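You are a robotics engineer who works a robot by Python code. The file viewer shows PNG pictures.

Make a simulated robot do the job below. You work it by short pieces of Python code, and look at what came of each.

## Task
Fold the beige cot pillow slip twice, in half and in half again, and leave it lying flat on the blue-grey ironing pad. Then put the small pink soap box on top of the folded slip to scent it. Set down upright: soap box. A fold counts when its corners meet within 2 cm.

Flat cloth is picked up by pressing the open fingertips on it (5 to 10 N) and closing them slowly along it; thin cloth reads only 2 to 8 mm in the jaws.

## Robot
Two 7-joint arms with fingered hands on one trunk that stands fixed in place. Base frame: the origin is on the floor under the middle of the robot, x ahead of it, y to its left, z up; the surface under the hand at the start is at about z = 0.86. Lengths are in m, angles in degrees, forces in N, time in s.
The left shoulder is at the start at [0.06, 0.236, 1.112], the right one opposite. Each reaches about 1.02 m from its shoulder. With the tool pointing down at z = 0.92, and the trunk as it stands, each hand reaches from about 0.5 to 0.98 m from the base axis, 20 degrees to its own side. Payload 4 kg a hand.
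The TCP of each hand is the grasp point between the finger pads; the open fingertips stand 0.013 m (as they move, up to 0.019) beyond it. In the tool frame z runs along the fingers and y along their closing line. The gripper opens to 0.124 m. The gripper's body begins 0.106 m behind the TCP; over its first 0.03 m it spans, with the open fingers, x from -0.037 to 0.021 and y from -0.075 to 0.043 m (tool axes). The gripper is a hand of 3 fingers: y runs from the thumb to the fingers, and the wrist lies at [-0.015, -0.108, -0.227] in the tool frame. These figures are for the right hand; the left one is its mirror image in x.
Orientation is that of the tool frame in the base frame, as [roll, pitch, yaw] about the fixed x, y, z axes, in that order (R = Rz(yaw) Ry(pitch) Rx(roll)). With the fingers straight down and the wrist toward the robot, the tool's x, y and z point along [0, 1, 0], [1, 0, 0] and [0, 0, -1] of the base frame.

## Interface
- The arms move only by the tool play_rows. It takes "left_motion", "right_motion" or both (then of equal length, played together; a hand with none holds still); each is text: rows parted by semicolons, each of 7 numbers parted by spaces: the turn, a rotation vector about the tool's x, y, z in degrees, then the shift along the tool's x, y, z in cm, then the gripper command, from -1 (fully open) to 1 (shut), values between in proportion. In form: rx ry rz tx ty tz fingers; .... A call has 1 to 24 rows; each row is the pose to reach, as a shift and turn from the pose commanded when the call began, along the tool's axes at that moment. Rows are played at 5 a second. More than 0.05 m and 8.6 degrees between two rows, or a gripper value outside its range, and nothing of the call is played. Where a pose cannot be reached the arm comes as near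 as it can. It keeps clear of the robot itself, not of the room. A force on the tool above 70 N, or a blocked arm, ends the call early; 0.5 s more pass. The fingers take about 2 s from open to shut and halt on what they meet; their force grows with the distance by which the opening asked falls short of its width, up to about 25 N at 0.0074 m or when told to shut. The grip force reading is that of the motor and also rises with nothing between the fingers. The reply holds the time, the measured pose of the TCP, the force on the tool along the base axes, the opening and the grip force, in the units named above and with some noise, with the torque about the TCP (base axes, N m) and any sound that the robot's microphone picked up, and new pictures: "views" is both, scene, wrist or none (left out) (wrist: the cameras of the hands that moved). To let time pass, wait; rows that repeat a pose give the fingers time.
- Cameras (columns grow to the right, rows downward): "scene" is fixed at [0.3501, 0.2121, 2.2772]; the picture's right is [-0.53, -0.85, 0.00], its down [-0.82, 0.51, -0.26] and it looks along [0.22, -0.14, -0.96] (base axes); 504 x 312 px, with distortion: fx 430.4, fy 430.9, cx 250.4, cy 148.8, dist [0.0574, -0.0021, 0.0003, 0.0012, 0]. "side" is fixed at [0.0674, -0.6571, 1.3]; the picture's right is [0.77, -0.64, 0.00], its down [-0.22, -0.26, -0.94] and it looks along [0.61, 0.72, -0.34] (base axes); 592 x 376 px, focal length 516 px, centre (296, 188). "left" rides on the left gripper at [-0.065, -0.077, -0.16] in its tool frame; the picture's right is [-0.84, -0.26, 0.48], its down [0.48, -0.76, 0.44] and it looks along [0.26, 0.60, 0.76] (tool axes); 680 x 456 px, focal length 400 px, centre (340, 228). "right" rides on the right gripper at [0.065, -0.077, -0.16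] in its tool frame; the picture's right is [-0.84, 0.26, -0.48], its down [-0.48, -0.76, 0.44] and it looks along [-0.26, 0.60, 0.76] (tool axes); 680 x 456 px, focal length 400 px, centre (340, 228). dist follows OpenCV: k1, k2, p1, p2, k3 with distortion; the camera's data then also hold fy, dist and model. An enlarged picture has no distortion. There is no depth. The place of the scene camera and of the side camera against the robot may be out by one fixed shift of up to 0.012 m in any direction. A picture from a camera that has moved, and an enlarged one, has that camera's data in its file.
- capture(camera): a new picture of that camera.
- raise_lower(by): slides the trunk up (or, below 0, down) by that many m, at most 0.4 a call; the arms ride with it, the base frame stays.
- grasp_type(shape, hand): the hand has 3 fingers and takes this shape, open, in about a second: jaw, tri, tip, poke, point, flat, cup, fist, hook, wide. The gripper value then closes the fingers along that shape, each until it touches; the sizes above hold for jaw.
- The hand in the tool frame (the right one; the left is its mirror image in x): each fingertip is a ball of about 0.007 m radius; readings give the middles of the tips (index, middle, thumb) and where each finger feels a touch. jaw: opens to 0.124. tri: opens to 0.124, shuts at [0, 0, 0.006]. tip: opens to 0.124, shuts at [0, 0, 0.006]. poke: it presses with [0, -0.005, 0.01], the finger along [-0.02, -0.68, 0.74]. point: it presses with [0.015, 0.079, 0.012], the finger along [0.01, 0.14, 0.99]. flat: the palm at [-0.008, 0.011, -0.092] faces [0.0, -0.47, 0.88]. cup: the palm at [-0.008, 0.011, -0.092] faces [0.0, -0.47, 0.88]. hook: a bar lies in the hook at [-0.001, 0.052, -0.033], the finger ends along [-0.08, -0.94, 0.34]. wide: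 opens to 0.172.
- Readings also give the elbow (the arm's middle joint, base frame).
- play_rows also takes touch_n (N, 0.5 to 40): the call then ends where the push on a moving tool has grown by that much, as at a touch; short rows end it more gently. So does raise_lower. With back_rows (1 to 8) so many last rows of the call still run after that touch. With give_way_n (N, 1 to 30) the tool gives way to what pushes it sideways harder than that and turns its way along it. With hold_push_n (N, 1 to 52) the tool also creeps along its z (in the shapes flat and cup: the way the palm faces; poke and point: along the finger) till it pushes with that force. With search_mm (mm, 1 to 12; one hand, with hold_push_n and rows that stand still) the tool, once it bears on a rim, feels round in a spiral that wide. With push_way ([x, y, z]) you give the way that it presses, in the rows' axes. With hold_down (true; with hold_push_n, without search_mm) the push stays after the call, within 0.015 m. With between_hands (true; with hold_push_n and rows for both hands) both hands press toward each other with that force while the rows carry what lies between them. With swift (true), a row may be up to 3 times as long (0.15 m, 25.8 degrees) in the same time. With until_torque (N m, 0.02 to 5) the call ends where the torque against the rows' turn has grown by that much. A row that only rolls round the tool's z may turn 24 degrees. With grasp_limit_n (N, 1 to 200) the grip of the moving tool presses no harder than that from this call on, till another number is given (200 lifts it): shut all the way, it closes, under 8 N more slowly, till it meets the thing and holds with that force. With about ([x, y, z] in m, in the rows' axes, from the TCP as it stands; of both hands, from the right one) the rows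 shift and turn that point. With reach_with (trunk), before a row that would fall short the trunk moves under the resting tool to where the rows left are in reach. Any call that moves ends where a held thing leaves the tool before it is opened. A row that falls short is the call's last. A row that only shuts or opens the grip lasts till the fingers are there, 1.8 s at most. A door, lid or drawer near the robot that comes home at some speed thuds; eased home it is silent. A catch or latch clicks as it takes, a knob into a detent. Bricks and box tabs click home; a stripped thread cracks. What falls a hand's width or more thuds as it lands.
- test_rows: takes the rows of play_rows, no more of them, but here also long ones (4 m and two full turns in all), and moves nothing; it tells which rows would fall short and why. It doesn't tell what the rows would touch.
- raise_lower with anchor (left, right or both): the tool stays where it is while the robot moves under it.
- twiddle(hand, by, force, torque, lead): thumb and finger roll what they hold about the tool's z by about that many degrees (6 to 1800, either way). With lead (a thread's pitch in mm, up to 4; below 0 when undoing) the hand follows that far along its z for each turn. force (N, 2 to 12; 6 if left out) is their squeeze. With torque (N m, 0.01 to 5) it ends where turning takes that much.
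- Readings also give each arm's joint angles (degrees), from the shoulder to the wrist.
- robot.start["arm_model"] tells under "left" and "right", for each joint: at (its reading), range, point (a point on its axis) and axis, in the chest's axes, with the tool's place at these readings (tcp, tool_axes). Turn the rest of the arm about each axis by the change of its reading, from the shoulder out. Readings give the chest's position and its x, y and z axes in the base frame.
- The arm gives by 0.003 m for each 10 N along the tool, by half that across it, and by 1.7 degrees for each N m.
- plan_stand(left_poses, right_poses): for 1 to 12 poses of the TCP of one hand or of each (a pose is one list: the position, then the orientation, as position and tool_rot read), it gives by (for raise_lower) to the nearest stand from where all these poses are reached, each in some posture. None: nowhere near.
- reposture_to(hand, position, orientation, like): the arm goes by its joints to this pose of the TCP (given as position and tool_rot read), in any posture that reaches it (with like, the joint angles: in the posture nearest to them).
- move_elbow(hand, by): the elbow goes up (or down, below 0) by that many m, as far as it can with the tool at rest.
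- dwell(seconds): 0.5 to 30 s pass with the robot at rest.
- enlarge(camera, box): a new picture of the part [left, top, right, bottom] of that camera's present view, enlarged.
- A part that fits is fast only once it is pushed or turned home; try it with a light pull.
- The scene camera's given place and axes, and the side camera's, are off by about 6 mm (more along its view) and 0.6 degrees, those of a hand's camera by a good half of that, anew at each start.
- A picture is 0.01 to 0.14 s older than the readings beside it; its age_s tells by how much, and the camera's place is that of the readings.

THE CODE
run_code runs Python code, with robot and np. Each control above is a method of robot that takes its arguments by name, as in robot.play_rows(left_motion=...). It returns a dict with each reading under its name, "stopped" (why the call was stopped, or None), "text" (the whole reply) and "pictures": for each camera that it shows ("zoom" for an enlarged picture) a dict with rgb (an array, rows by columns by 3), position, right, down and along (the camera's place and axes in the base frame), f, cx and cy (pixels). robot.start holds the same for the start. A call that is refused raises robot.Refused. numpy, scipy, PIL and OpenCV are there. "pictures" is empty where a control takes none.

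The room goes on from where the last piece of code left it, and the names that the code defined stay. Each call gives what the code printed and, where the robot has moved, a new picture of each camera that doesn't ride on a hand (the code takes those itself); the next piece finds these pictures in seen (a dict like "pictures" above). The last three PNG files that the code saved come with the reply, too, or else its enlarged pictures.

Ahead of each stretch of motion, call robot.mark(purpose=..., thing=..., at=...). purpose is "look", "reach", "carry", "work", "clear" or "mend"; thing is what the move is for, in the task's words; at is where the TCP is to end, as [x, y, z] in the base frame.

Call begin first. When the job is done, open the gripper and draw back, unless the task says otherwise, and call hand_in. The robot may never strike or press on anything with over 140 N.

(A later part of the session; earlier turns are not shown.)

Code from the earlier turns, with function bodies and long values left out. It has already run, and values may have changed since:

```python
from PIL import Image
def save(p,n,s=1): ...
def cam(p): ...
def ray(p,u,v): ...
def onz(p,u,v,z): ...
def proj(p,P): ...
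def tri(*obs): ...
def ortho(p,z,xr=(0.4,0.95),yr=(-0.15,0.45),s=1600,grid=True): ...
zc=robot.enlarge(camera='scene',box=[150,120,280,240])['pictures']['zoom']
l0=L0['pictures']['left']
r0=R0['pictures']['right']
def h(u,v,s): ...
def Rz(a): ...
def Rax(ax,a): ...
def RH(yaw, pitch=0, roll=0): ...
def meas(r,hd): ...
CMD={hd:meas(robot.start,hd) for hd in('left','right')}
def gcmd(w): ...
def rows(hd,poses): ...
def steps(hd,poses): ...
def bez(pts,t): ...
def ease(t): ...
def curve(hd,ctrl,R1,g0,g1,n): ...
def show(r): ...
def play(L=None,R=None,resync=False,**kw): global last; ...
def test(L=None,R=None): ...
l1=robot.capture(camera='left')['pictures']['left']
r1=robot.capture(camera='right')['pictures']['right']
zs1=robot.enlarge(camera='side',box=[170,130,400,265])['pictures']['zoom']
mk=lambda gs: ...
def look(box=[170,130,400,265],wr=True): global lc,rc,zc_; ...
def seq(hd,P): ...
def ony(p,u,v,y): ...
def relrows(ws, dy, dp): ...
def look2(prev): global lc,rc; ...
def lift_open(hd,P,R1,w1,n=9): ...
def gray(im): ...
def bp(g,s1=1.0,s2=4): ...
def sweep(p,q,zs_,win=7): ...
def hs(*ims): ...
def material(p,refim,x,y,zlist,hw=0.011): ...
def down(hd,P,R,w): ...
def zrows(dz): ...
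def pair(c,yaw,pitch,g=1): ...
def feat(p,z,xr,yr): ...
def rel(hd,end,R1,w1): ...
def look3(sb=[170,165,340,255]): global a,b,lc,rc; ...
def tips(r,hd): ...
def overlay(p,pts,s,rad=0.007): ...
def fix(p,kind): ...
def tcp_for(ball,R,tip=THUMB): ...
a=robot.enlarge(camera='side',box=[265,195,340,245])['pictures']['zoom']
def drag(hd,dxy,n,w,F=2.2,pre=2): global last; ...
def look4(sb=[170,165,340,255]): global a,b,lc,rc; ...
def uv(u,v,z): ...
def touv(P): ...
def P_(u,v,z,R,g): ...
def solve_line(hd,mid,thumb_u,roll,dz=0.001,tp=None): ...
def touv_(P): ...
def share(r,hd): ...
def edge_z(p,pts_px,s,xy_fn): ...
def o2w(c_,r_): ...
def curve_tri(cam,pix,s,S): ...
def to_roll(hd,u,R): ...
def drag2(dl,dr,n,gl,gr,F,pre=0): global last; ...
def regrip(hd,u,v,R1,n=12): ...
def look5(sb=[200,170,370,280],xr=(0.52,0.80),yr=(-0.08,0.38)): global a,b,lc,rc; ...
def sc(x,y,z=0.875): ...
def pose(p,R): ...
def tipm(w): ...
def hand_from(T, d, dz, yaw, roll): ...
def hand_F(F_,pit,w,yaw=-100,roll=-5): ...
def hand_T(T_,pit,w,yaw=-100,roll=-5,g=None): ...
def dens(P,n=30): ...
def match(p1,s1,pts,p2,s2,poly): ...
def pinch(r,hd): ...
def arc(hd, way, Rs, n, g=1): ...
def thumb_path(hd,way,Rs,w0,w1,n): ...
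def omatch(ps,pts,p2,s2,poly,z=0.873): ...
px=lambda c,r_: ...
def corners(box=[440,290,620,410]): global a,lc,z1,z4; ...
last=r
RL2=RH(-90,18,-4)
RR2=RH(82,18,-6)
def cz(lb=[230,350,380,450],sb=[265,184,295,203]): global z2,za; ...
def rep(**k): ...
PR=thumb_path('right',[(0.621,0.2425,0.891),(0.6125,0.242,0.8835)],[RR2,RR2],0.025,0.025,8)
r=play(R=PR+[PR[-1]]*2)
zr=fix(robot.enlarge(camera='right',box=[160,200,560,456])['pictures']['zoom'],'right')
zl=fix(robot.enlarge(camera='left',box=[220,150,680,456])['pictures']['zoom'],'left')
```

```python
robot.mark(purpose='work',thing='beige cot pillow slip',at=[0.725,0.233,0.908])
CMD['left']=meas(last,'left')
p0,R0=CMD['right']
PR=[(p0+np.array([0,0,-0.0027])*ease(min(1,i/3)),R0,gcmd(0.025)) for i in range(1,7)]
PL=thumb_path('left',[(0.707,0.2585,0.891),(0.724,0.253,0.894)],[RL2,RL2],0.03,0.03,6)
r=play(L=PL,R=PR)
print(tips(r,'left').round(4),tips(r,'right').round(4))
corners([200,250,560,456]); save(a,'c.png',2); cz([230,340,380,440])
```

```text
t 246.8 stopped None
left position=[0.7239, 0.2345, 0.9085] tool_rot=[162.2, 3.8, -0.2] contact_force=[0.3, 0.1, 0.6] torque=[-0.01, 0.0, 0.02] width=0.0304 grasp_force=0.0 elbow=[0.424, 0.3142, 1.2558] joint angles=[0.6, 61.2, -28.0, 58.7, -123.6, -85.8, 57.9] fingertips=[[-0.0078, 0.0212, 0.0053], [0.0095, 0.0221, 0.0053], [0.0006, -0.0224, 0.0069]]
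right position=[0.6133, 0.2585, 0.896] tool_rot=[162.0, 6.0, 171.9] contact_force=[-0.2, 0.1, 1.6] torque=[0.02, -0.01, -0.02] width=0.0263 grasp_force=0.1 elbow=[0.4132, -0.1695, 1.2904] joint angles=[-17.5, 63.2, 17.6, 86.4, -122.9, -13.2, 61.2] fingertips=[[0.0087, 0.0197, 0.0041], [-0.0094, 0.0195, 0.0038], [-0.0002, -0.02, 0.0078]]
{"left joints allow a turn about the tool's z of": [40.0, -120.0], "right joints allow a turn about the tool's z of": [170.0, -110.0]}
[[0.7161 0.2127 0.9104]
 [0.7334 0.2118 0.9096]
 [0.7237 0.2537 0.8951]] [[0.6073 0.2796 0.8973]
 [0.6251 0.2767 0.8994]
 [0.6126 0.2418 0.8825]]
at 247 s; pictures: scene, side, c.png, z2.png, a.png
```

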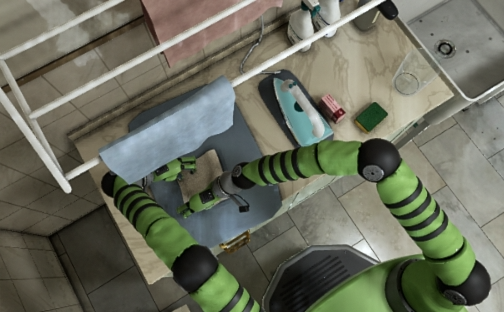

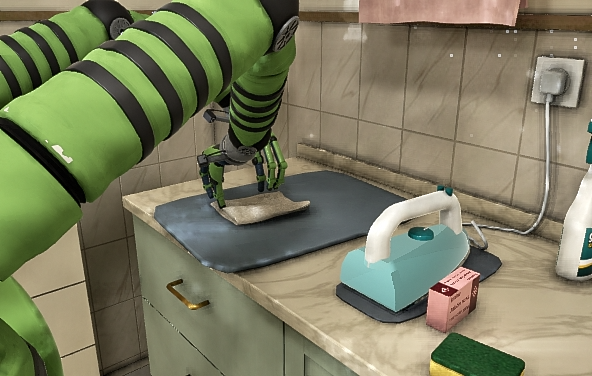

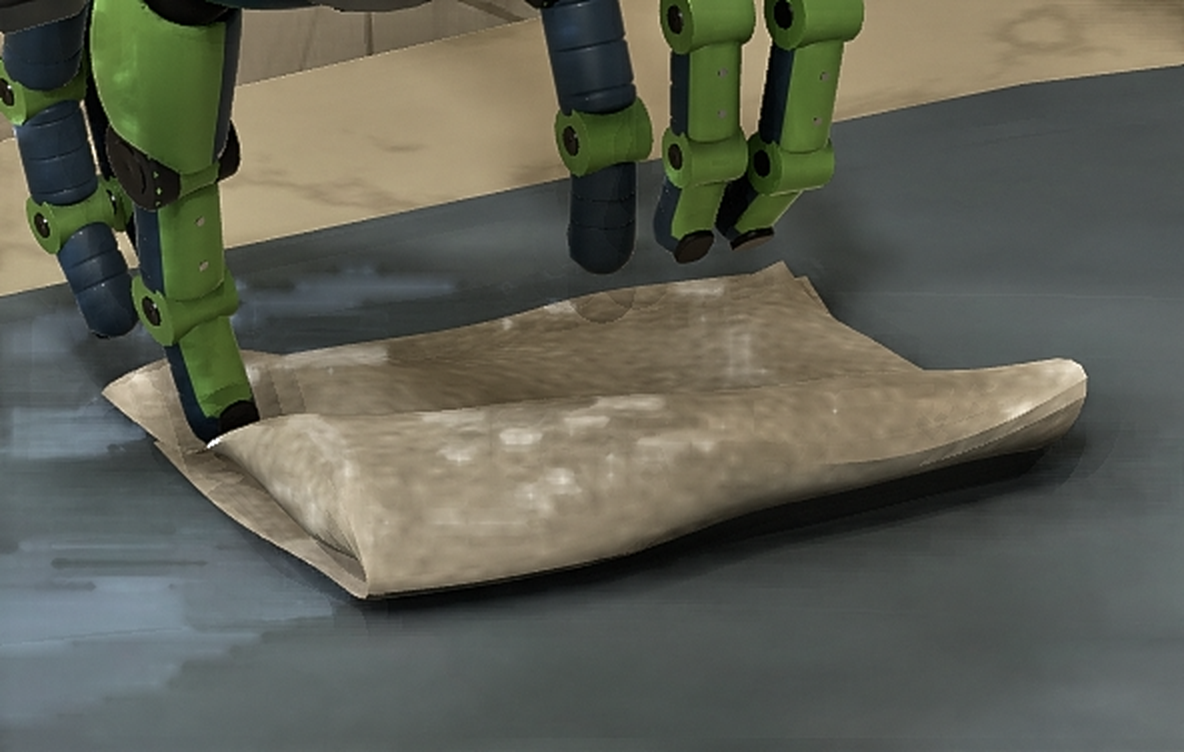

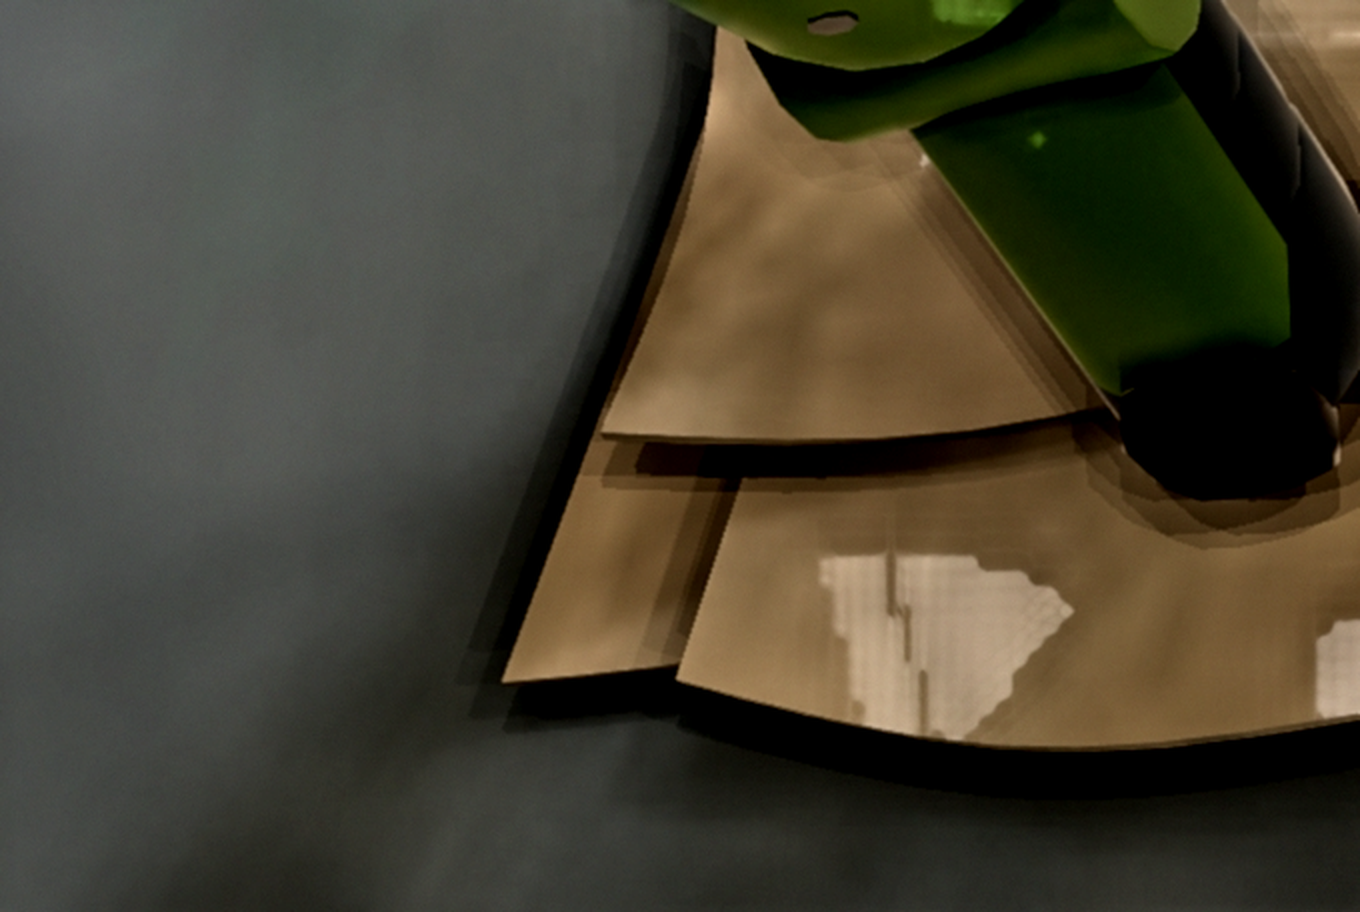

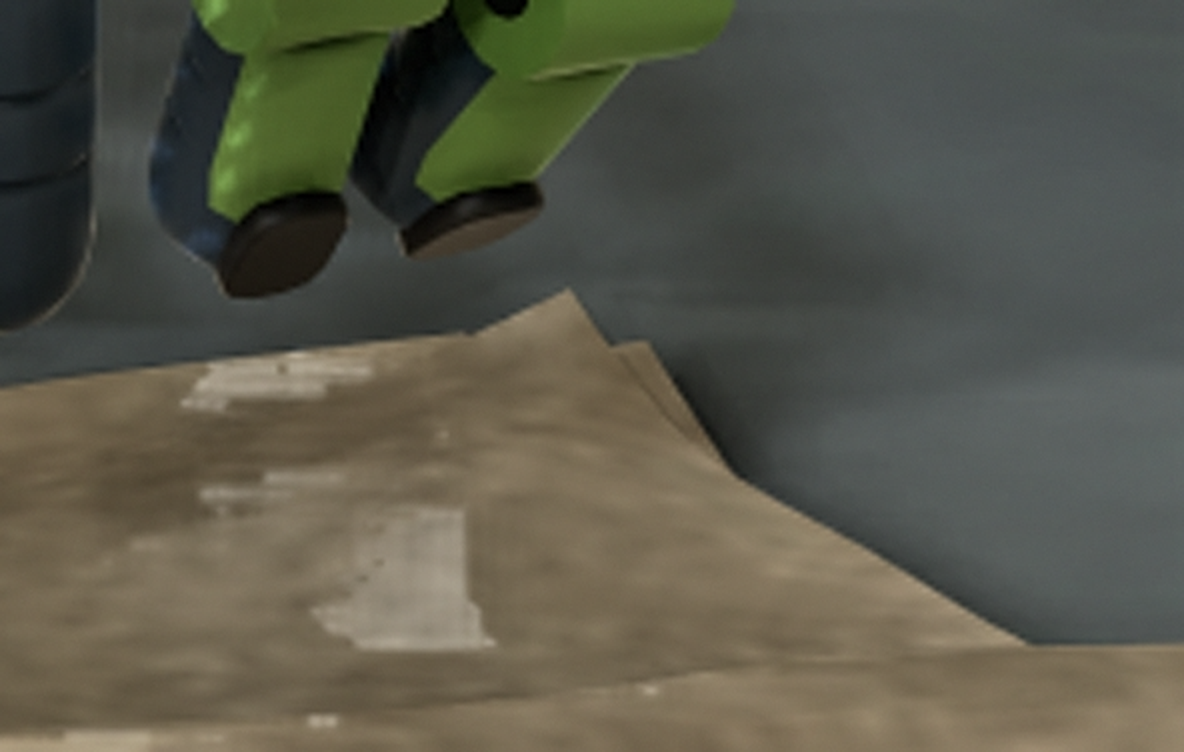

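```python
P=rep(TL=(502,681,648,341),TR=(677,679,467,332),BR=(602,433,569,288))
zr=fix(robot.enlarge(camera='right',box=[160,200,560,456])['pictures']['zoom'],'right'); save(zr,'zr.png',2)
zl=fix(robot.enlarge(camera='left',box=[220,150,680,456])['pictures']['zoom'],'left'); save(zl,'zl.png',2)
Image.open('z4.png').save('o1.png')
```

```text
TL [0.778  0.2447 0.873 ]
TR [0.7651 0.2501 0.8752]
BR [0.7656 0.2384 0.8818]
TL TR 0.0141
TL BR 0.0164
TR BR 0.0134
at 247 s; pictures: zr.png, zl.png, o1.png
```

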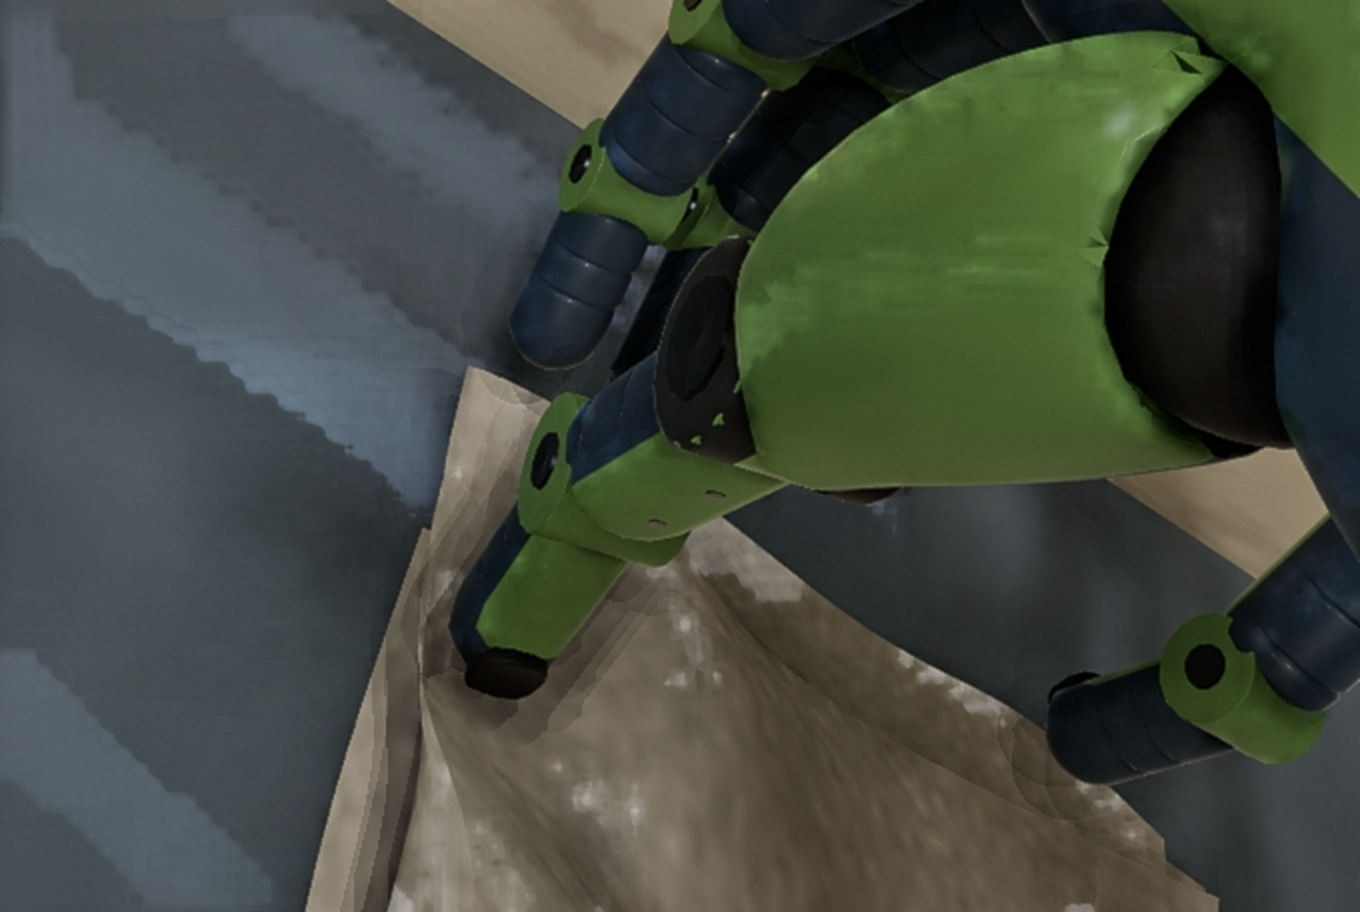

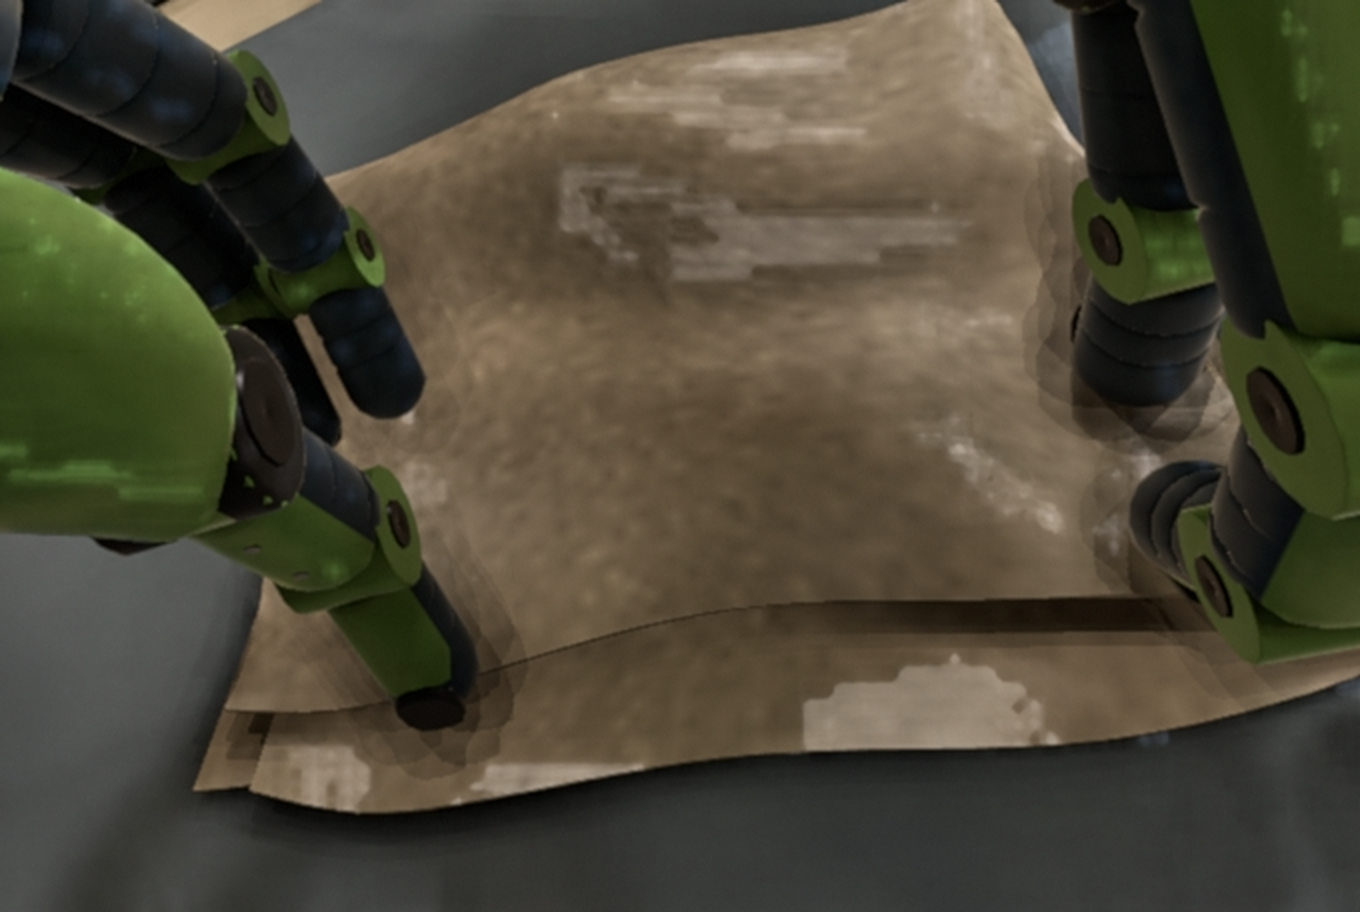

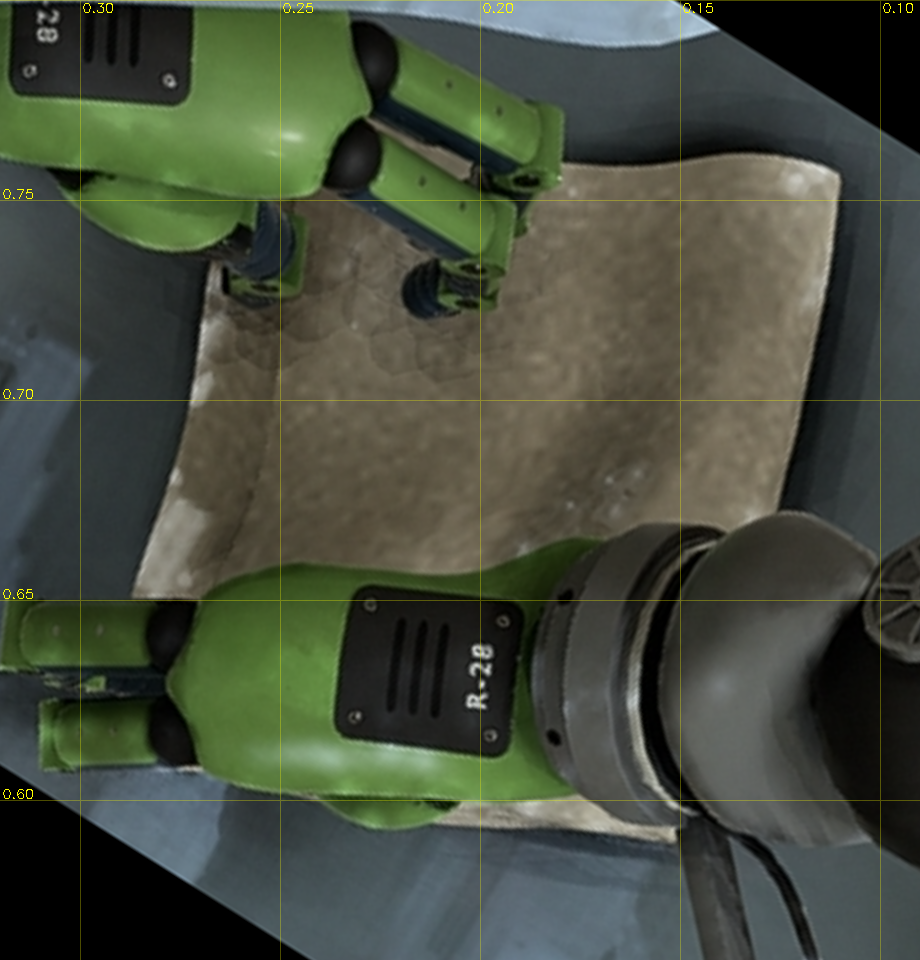

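```python
zb=fix(robot.enlarge(camera='side',box=[395,255,515,340])['pictures']['zoom'],'side'); save(zb,'zb.png',2)
zb2=fix(robot.enlarge(camera='scene',box=[305,85,365,130])['pictures']['zoom'],'scene'); save(zb2,'zb2.png',2)
zb3=fix(robot.enlarge(camera='scene',box=[250,50,410,160])['pictures']['zoom'],'scene')
Image.fromarray(ortho(zb3,0.915,(0.50,0.90),(-0.48,-0.08),2400)).save('o1.png')
```

```text
at 247 s; pictures: zb.png, zb2.png, o1.png
```

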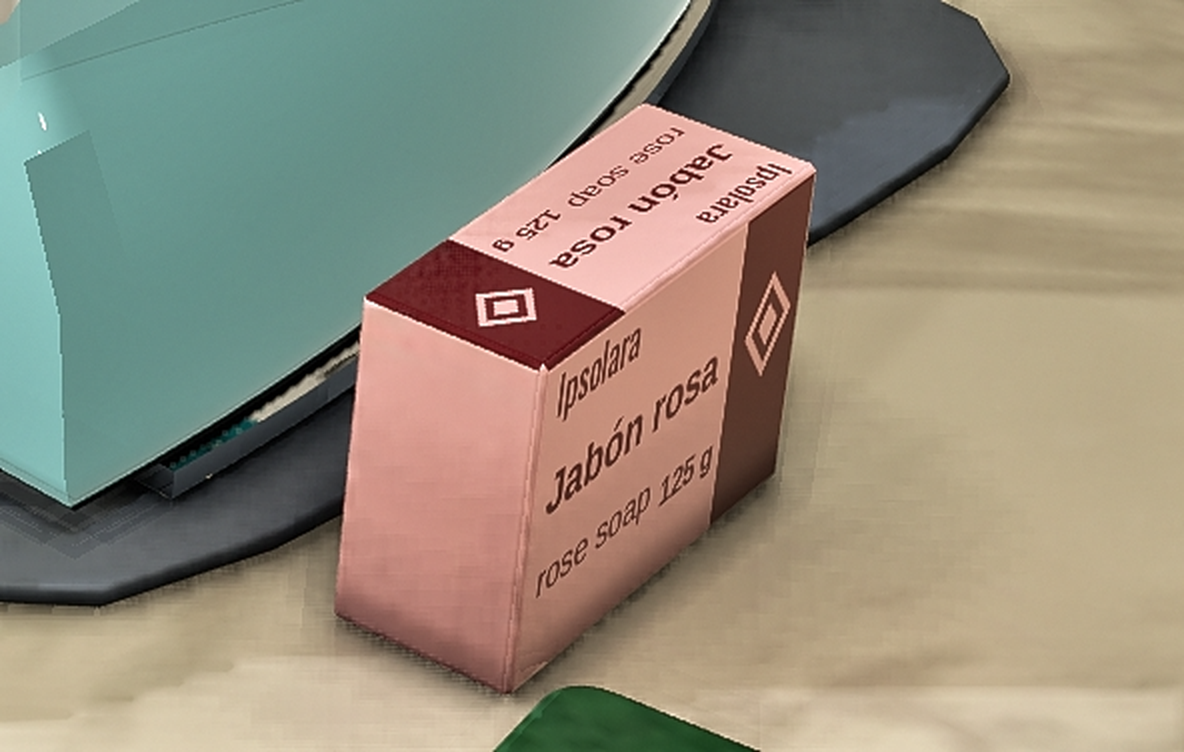

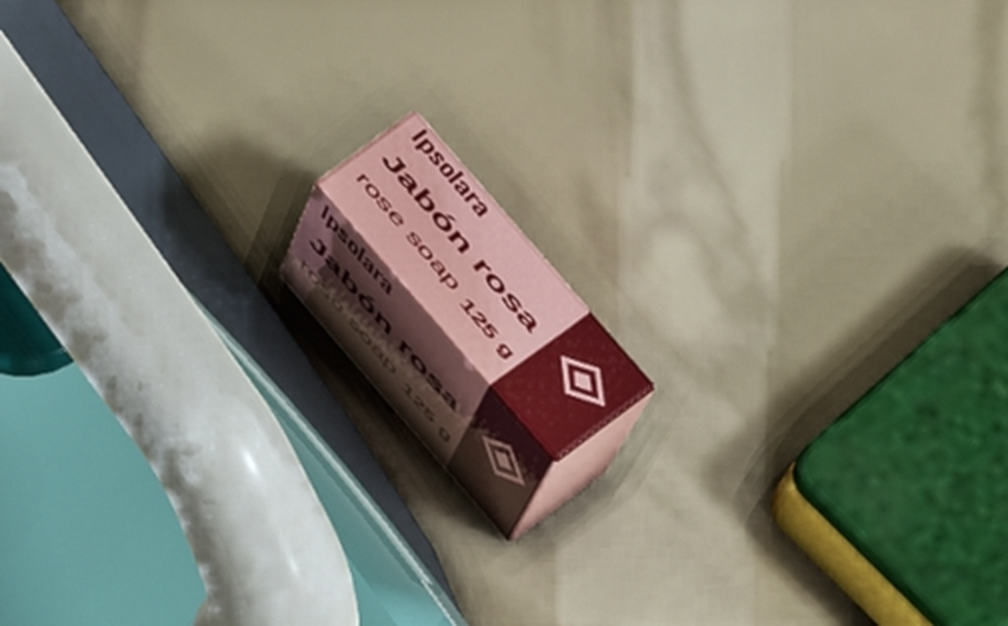

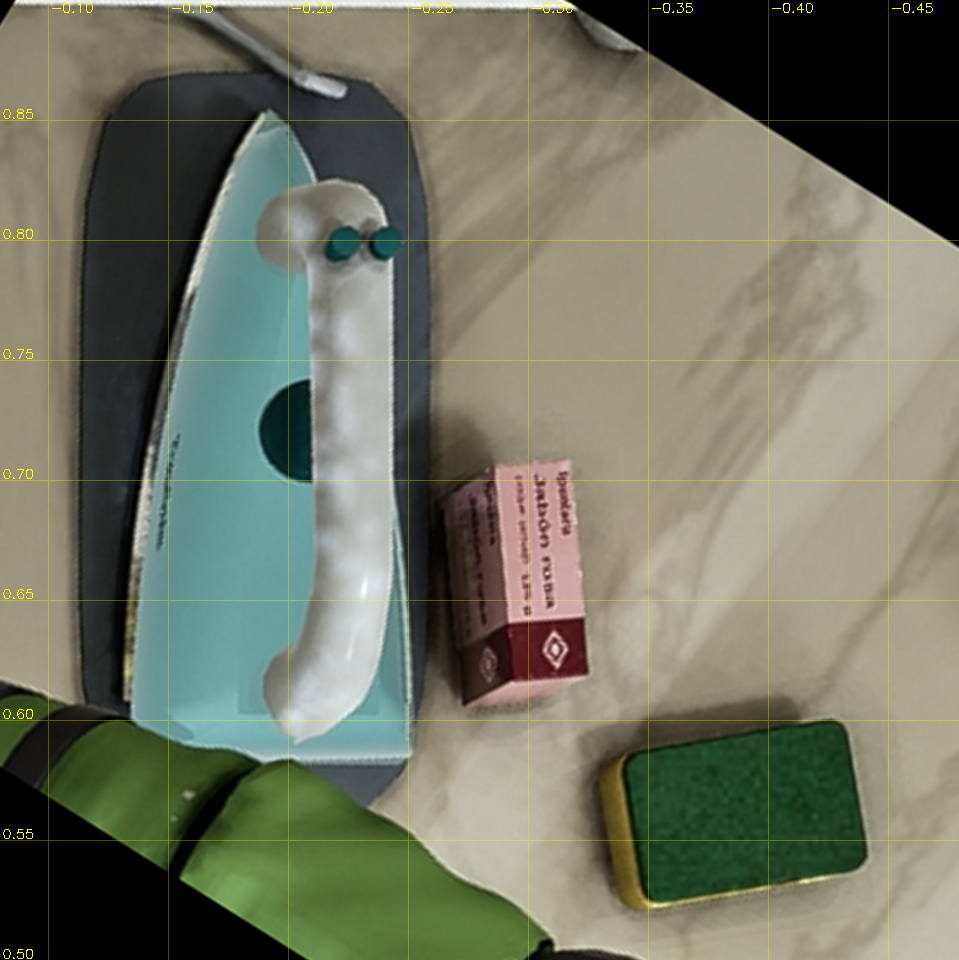

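```python
C={}
for n,(u1,v1),(u2,v2) in [('nearL',(364,298),(553,461)),('nearR',(543,371),(654,387)),('farR',(816,166),(417,111)),('farL',(647,103),(315,184)),('nearL_bot',(335,614),(511,541))]:
    X,e=tri((zb,u1/2,v1/2),(zb2,u2/2,v2/2)); C[n]=X; print(n,X.round(4),e)
for n,(u,v) in [('nearL_b',(335,614)),('nearR_b',(510,695)),('farR_b',(775,476))]: print(n,onz(zb,u/2,v/2,0.86).round(4))
print('iron corner',onz(zb,72/2,506/2,0.872).round(4))
print(np.mean([C[k] for k in('nearL','nearR','farR','farL')],0), np.linalg.norm(C['nearL']-C['nearR']), np.linalg.norm(C['farL']-C['nearL']), np.degrees(np.arctan2(*(C['farL']+C['farR']-C['nearL']-C['nearR'])[1::-1])))
```

```text
nearL [ 0.6153 -0.292   0.92  ] [0.0003, 0.0003]
nearR [ 0.6177 -0.3233  0.9205] [0.0004, 0.0004]
farR [ 0.7064 -0.3157  0.921 ] [0.0004, 0.0004]
farL [ 0.7044 -0.2844  0.9204] [0.0008, 0.0008]
nearL_bot [ 0.6145 -0.2927  0.8619] [0.0006, 0.0006]
nearL_b [ 0.6176 -0.2913  0.86  ]
nearR_b [ 0.6208 -0.3226  0.86  ]
farR_b [ 0.7087 -0.315   0.86  ]
iron corner [ 0.5943 -0.2548  0.872 ]
[ 0.66093891 -0.30383544  0.92048705] 0.03135929555333782 0.08936506702015175 4.879274195056971
at 247 s; pictures: none, as the robot has not moved
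```

```python
robot.mark(purpose='clear',thing='beige cot pillow slip',at=[0.60,0.19,0.975])
CMD['right']=meas(last,'right')
p0=CMD['right'][0]
PR=curve('right',[p0+np.array([0,0,0.05]),np.array([0.60,0.19,0.975])],RH(60,14,-4),gcmd(0.025),gcmd(0.05),7)
print(steps('right',PR))
r=play(R=PR)
robot.dwell(seconds=0.5) if False else None
corners([200,250,560,456]); save(a,'c.png',2); cz([230,340,380,440])
```

```text
[0.02  4.034]
t 248.8 stopped None
left position=[0.7241, 0.2343, 0.9086] tool_rot=[162.2, 3.7, -0.1] contact_force=[0.1, 0.7, -0.3] torque=[0.05, 0.02, -0.02] width=0.0304 grasp_force=0.2 elbow=[0.424, 0.3142, 1.2558] joint angles=[0.6, 61.2, -27.9, 58.7, -123.6, -85.7, 57.9] fingertips=[[-0.0078, 0.0212, 0.0053], [0.0095, 0.0221, 0.0053], [0.0006, -0.0224, 0.0069]]
right position=[0.5992, 0.1885, 0.9756] tool_rot=[165.9, 3.9, 150.1] contact_force=[-0.2, -0.3, -0.7] torque=[-0.01, 0.0, -0.03] width=0.0509 grasp_force=0.0 elbow=[0.3668, -0.2308, 1.3677] joint angles=[-13.8, 48.2, 24.5, 102.7, -115.0, 8.2, 70.9] fingertips=[[0.008, 0.0316, 0.0052], [-0.0092, 0.0324, 0.0036], [-0.0013, -0.0326, 0.0071]]
{"right joints allow a turn about the tool's z of": [160.0, -200.0]}
at 249 s; pictures: scene, side, c.png, z2.png, a.png
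```

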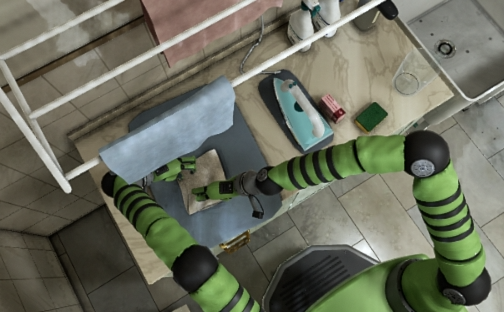

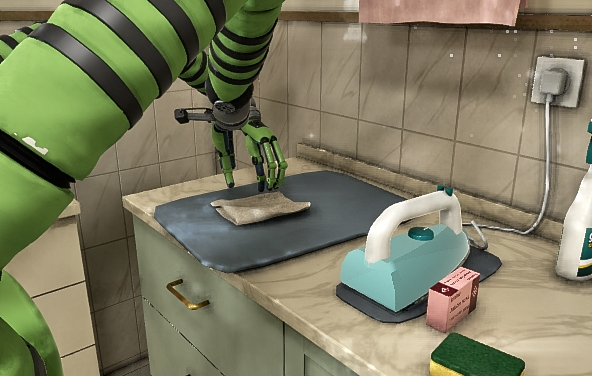

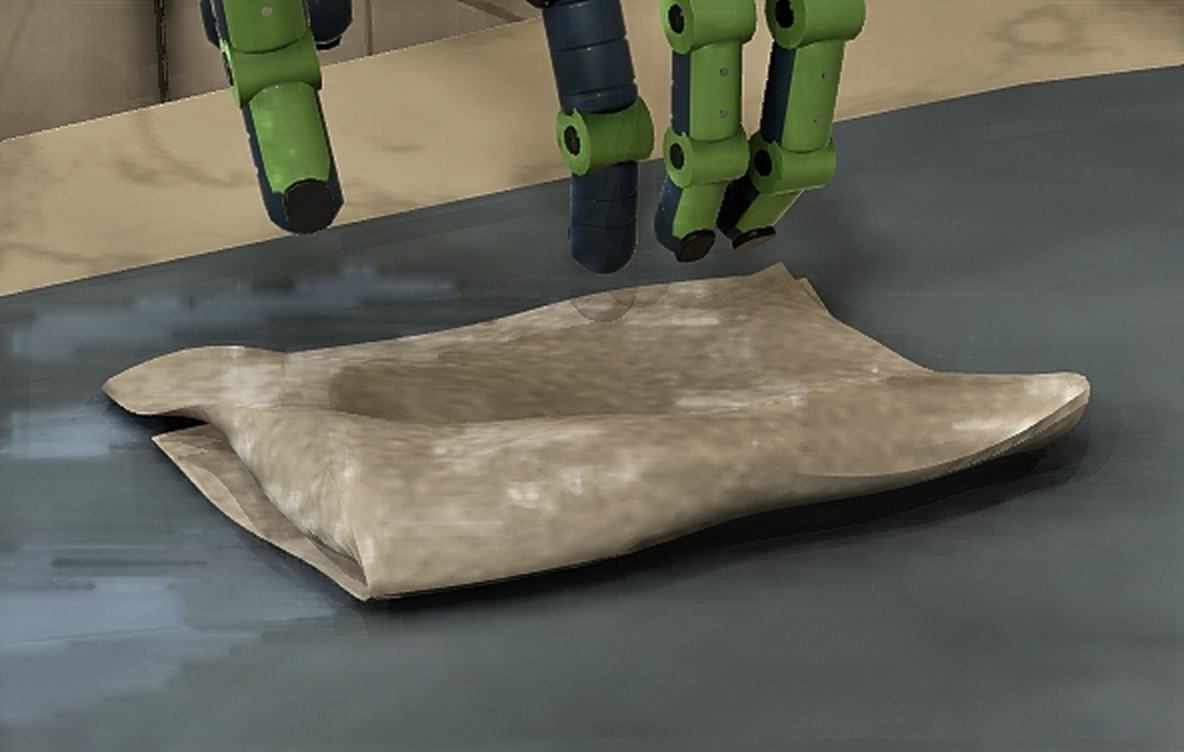

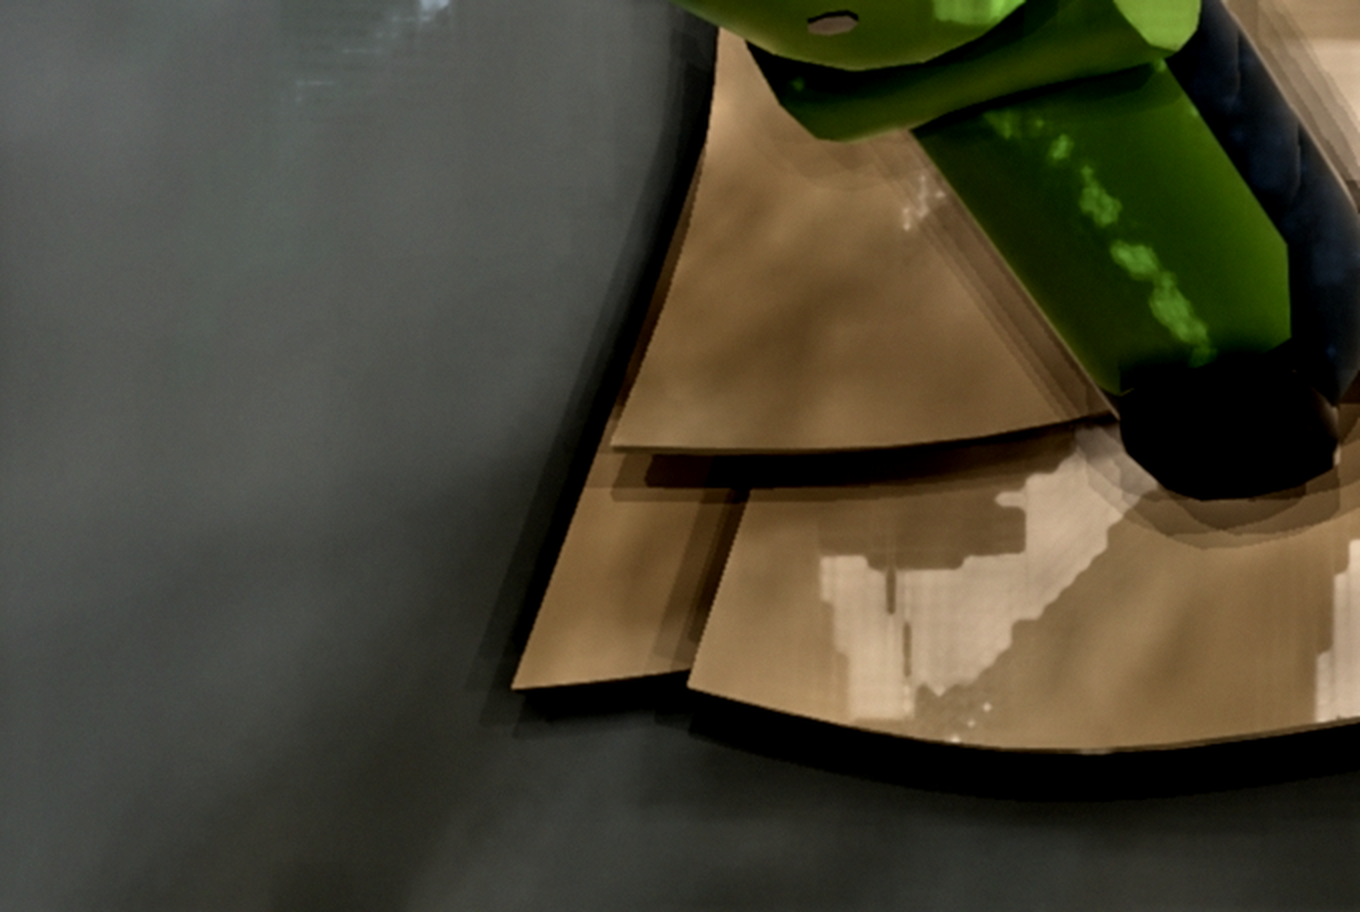

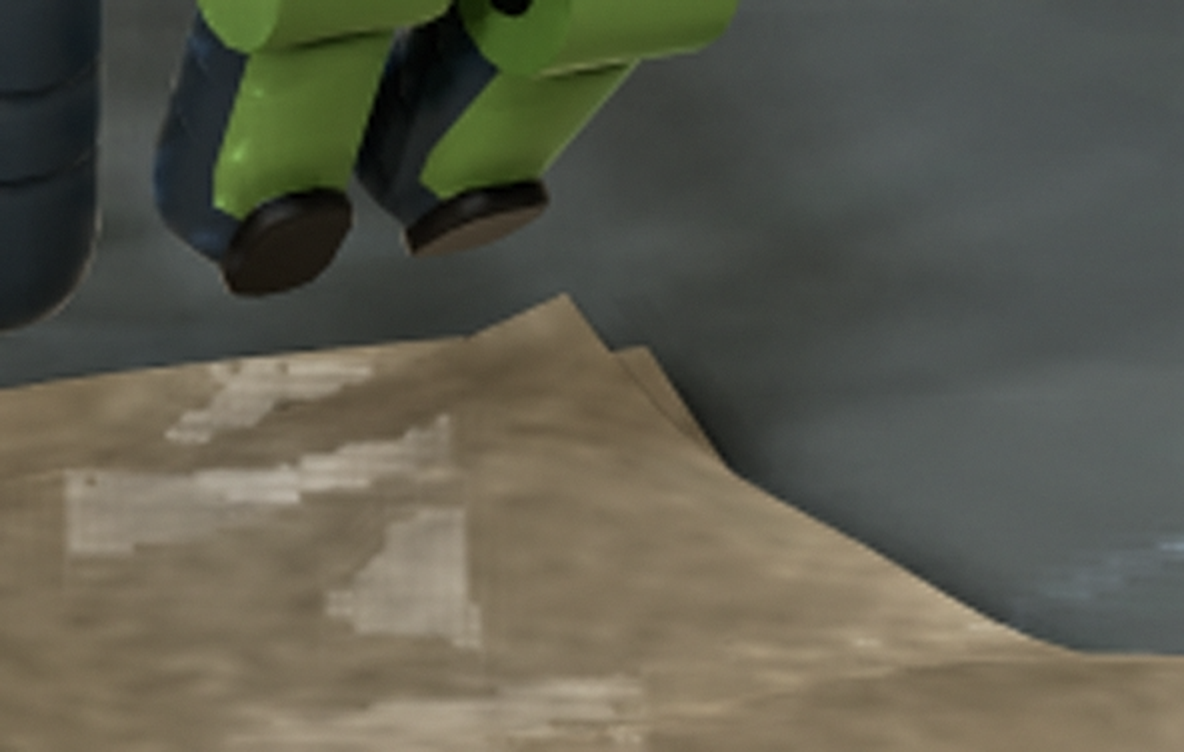

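```python
for n in ['l0','r0','l1','r1','zs','zc','zs1','zc_']:
    p=globals()[n]; print(n,np.round(p['position'],3),p['f'],p['rgb'].shape)
Image.fromarray(np.vstack([hs(l0['rgb'],r0['rgb']),hs(l1['rgb'],r1['rgb'])])).save('w.png')
save(zs1,'c.png',2)
save(zc,'a.png',2)
```

```text
l0 [0.441 0.21  1.3  ] 399.7 (456, 680, 3)
r0 [ 0.592 -0.13   1.308] 399.7 (456, 680, 3)
l1 [0.653 0.219 1.092] 399.7 (456, 680, 3)
r1 [0.633 0.123 1.09 ] 399.7 (456, 680, 3)
zs [0.367 0.21  2.277] 4483.8 (313, 504, 3)
zc [0.35  0.212 2.277] 1124.8 (313, 504, 3)
zs1 [ 0.067 -0.657  1.3  ] 1329.5 (376, 592, 3)
zc_ [ 0.067 -0.657  1.3  ] 1329.5 (376, 592, 3)
at 249 s; pictures: w.png, c.png, a.png
```

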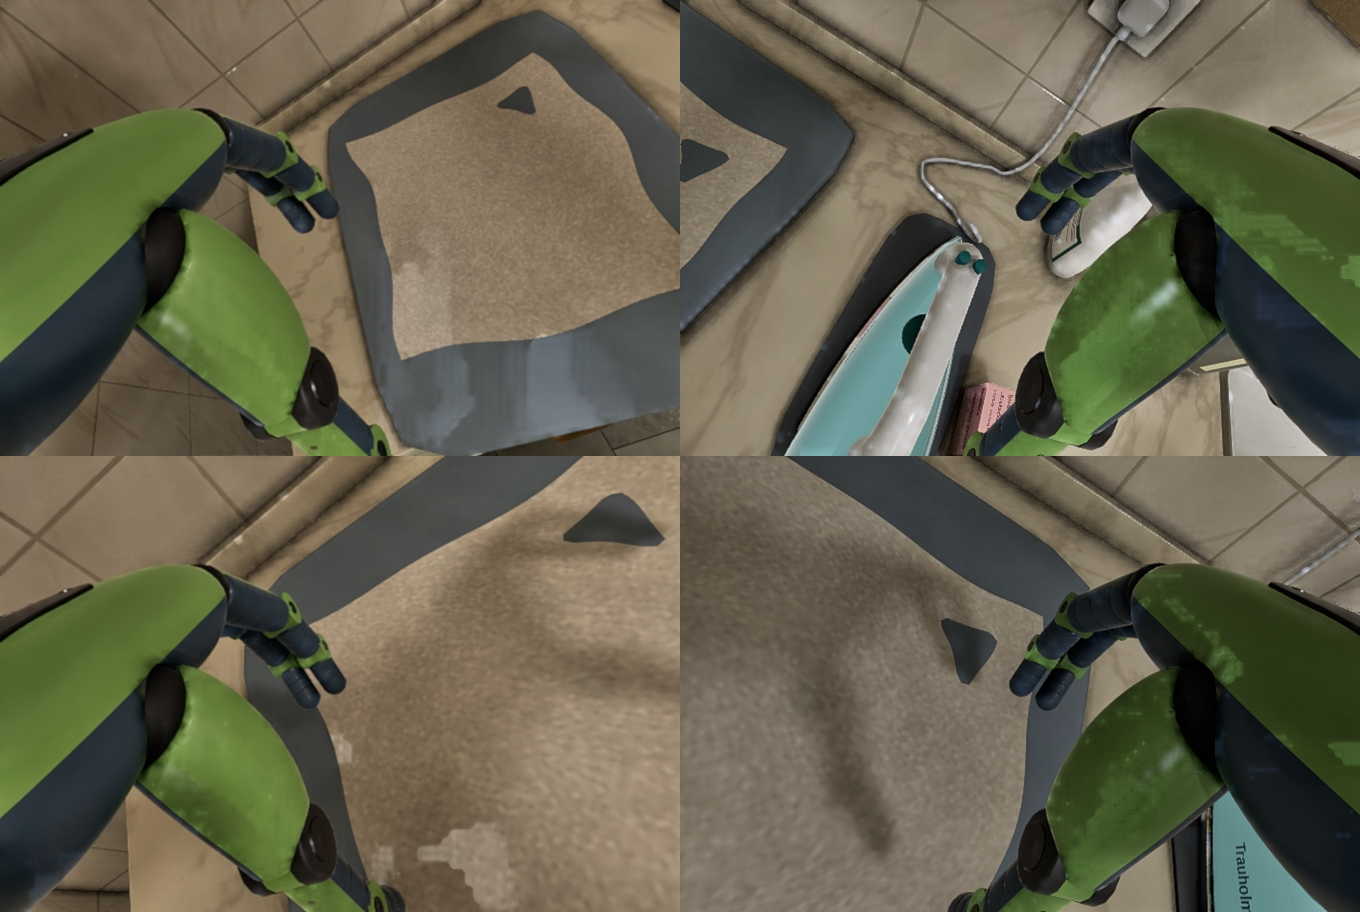

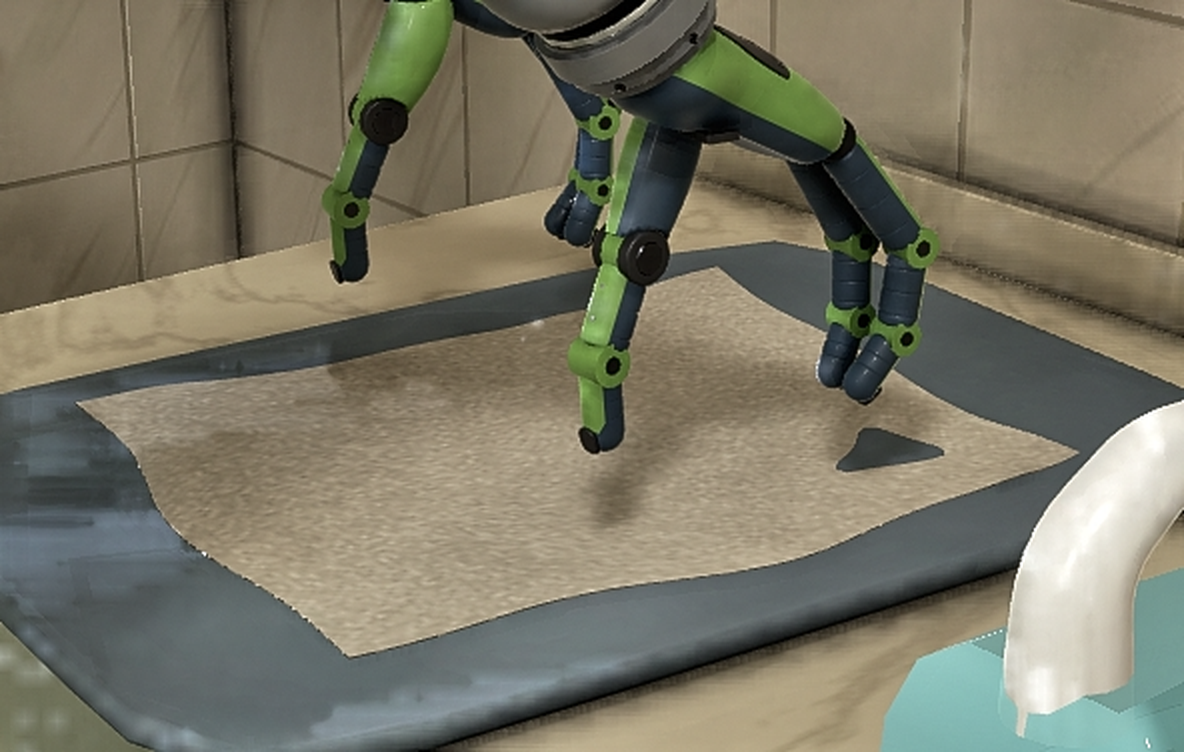

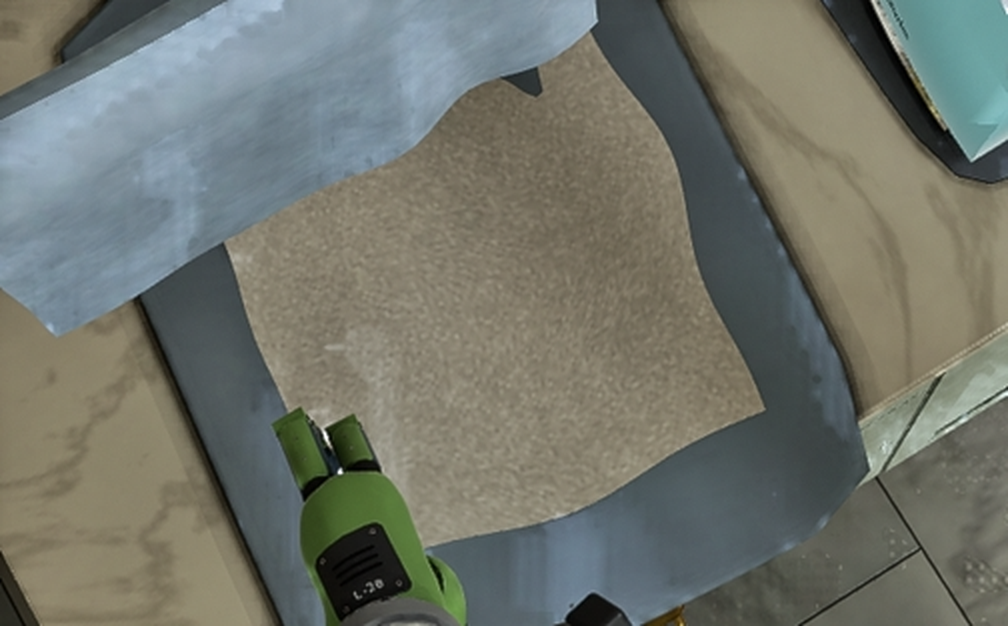

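```python
L0=fix(robot.start['pictures']['left'],'left') if 'left' in robot.start['pictures'] else l0
print(np.round(L0['position'],4),np.round(l0['position'],4),L0['cx'],l0['cx'])
ZS1=zs1 if abs(zs1['position'][2]-a['position'][2])<1e-4 else fix(zs1,'side')
LL=l0 if abs(l0['cx']-339)>0.8 and l0['cx']<339 else fix(l0,'left')
for n,(u1,v1),(u2,v2) in [('nearL',(401,360),(75,403)),('farL',(345,144),(716,267)),('farR',(533,52.5),(1079,452))]:
    print(n,tri((LL,u1,v1),(ZS1,u2/2,v2/2)), onz(LL,u1,v1,0.872).round(4))
Image.fromarray(ortho(LL,0.872,(0.50,0.96),(-0.02,0.38),2200)).save('o1.png')
```

```text
[0.4401 0.2092 1.2989] [0.4409 0.2105 1.3   ] 338.0015 340.0
nearL (array([0.57023386, 0.33169055, 0.87391555]), [0.0009, 0.0009]) [0.5717 0.3319 0.872 ]
farL (array([0.91089157, 0.29635133, 0.87214213]), [0.0, 0.0]) [0.911  0.2964 0.872 ]
farR (array([0.86544191, 0.01545988, 0.8719051 ]), [0.0002, 0.0002]) [0.865  0.0156 0.872 ]
at 249 s; pictures: o1.png
```

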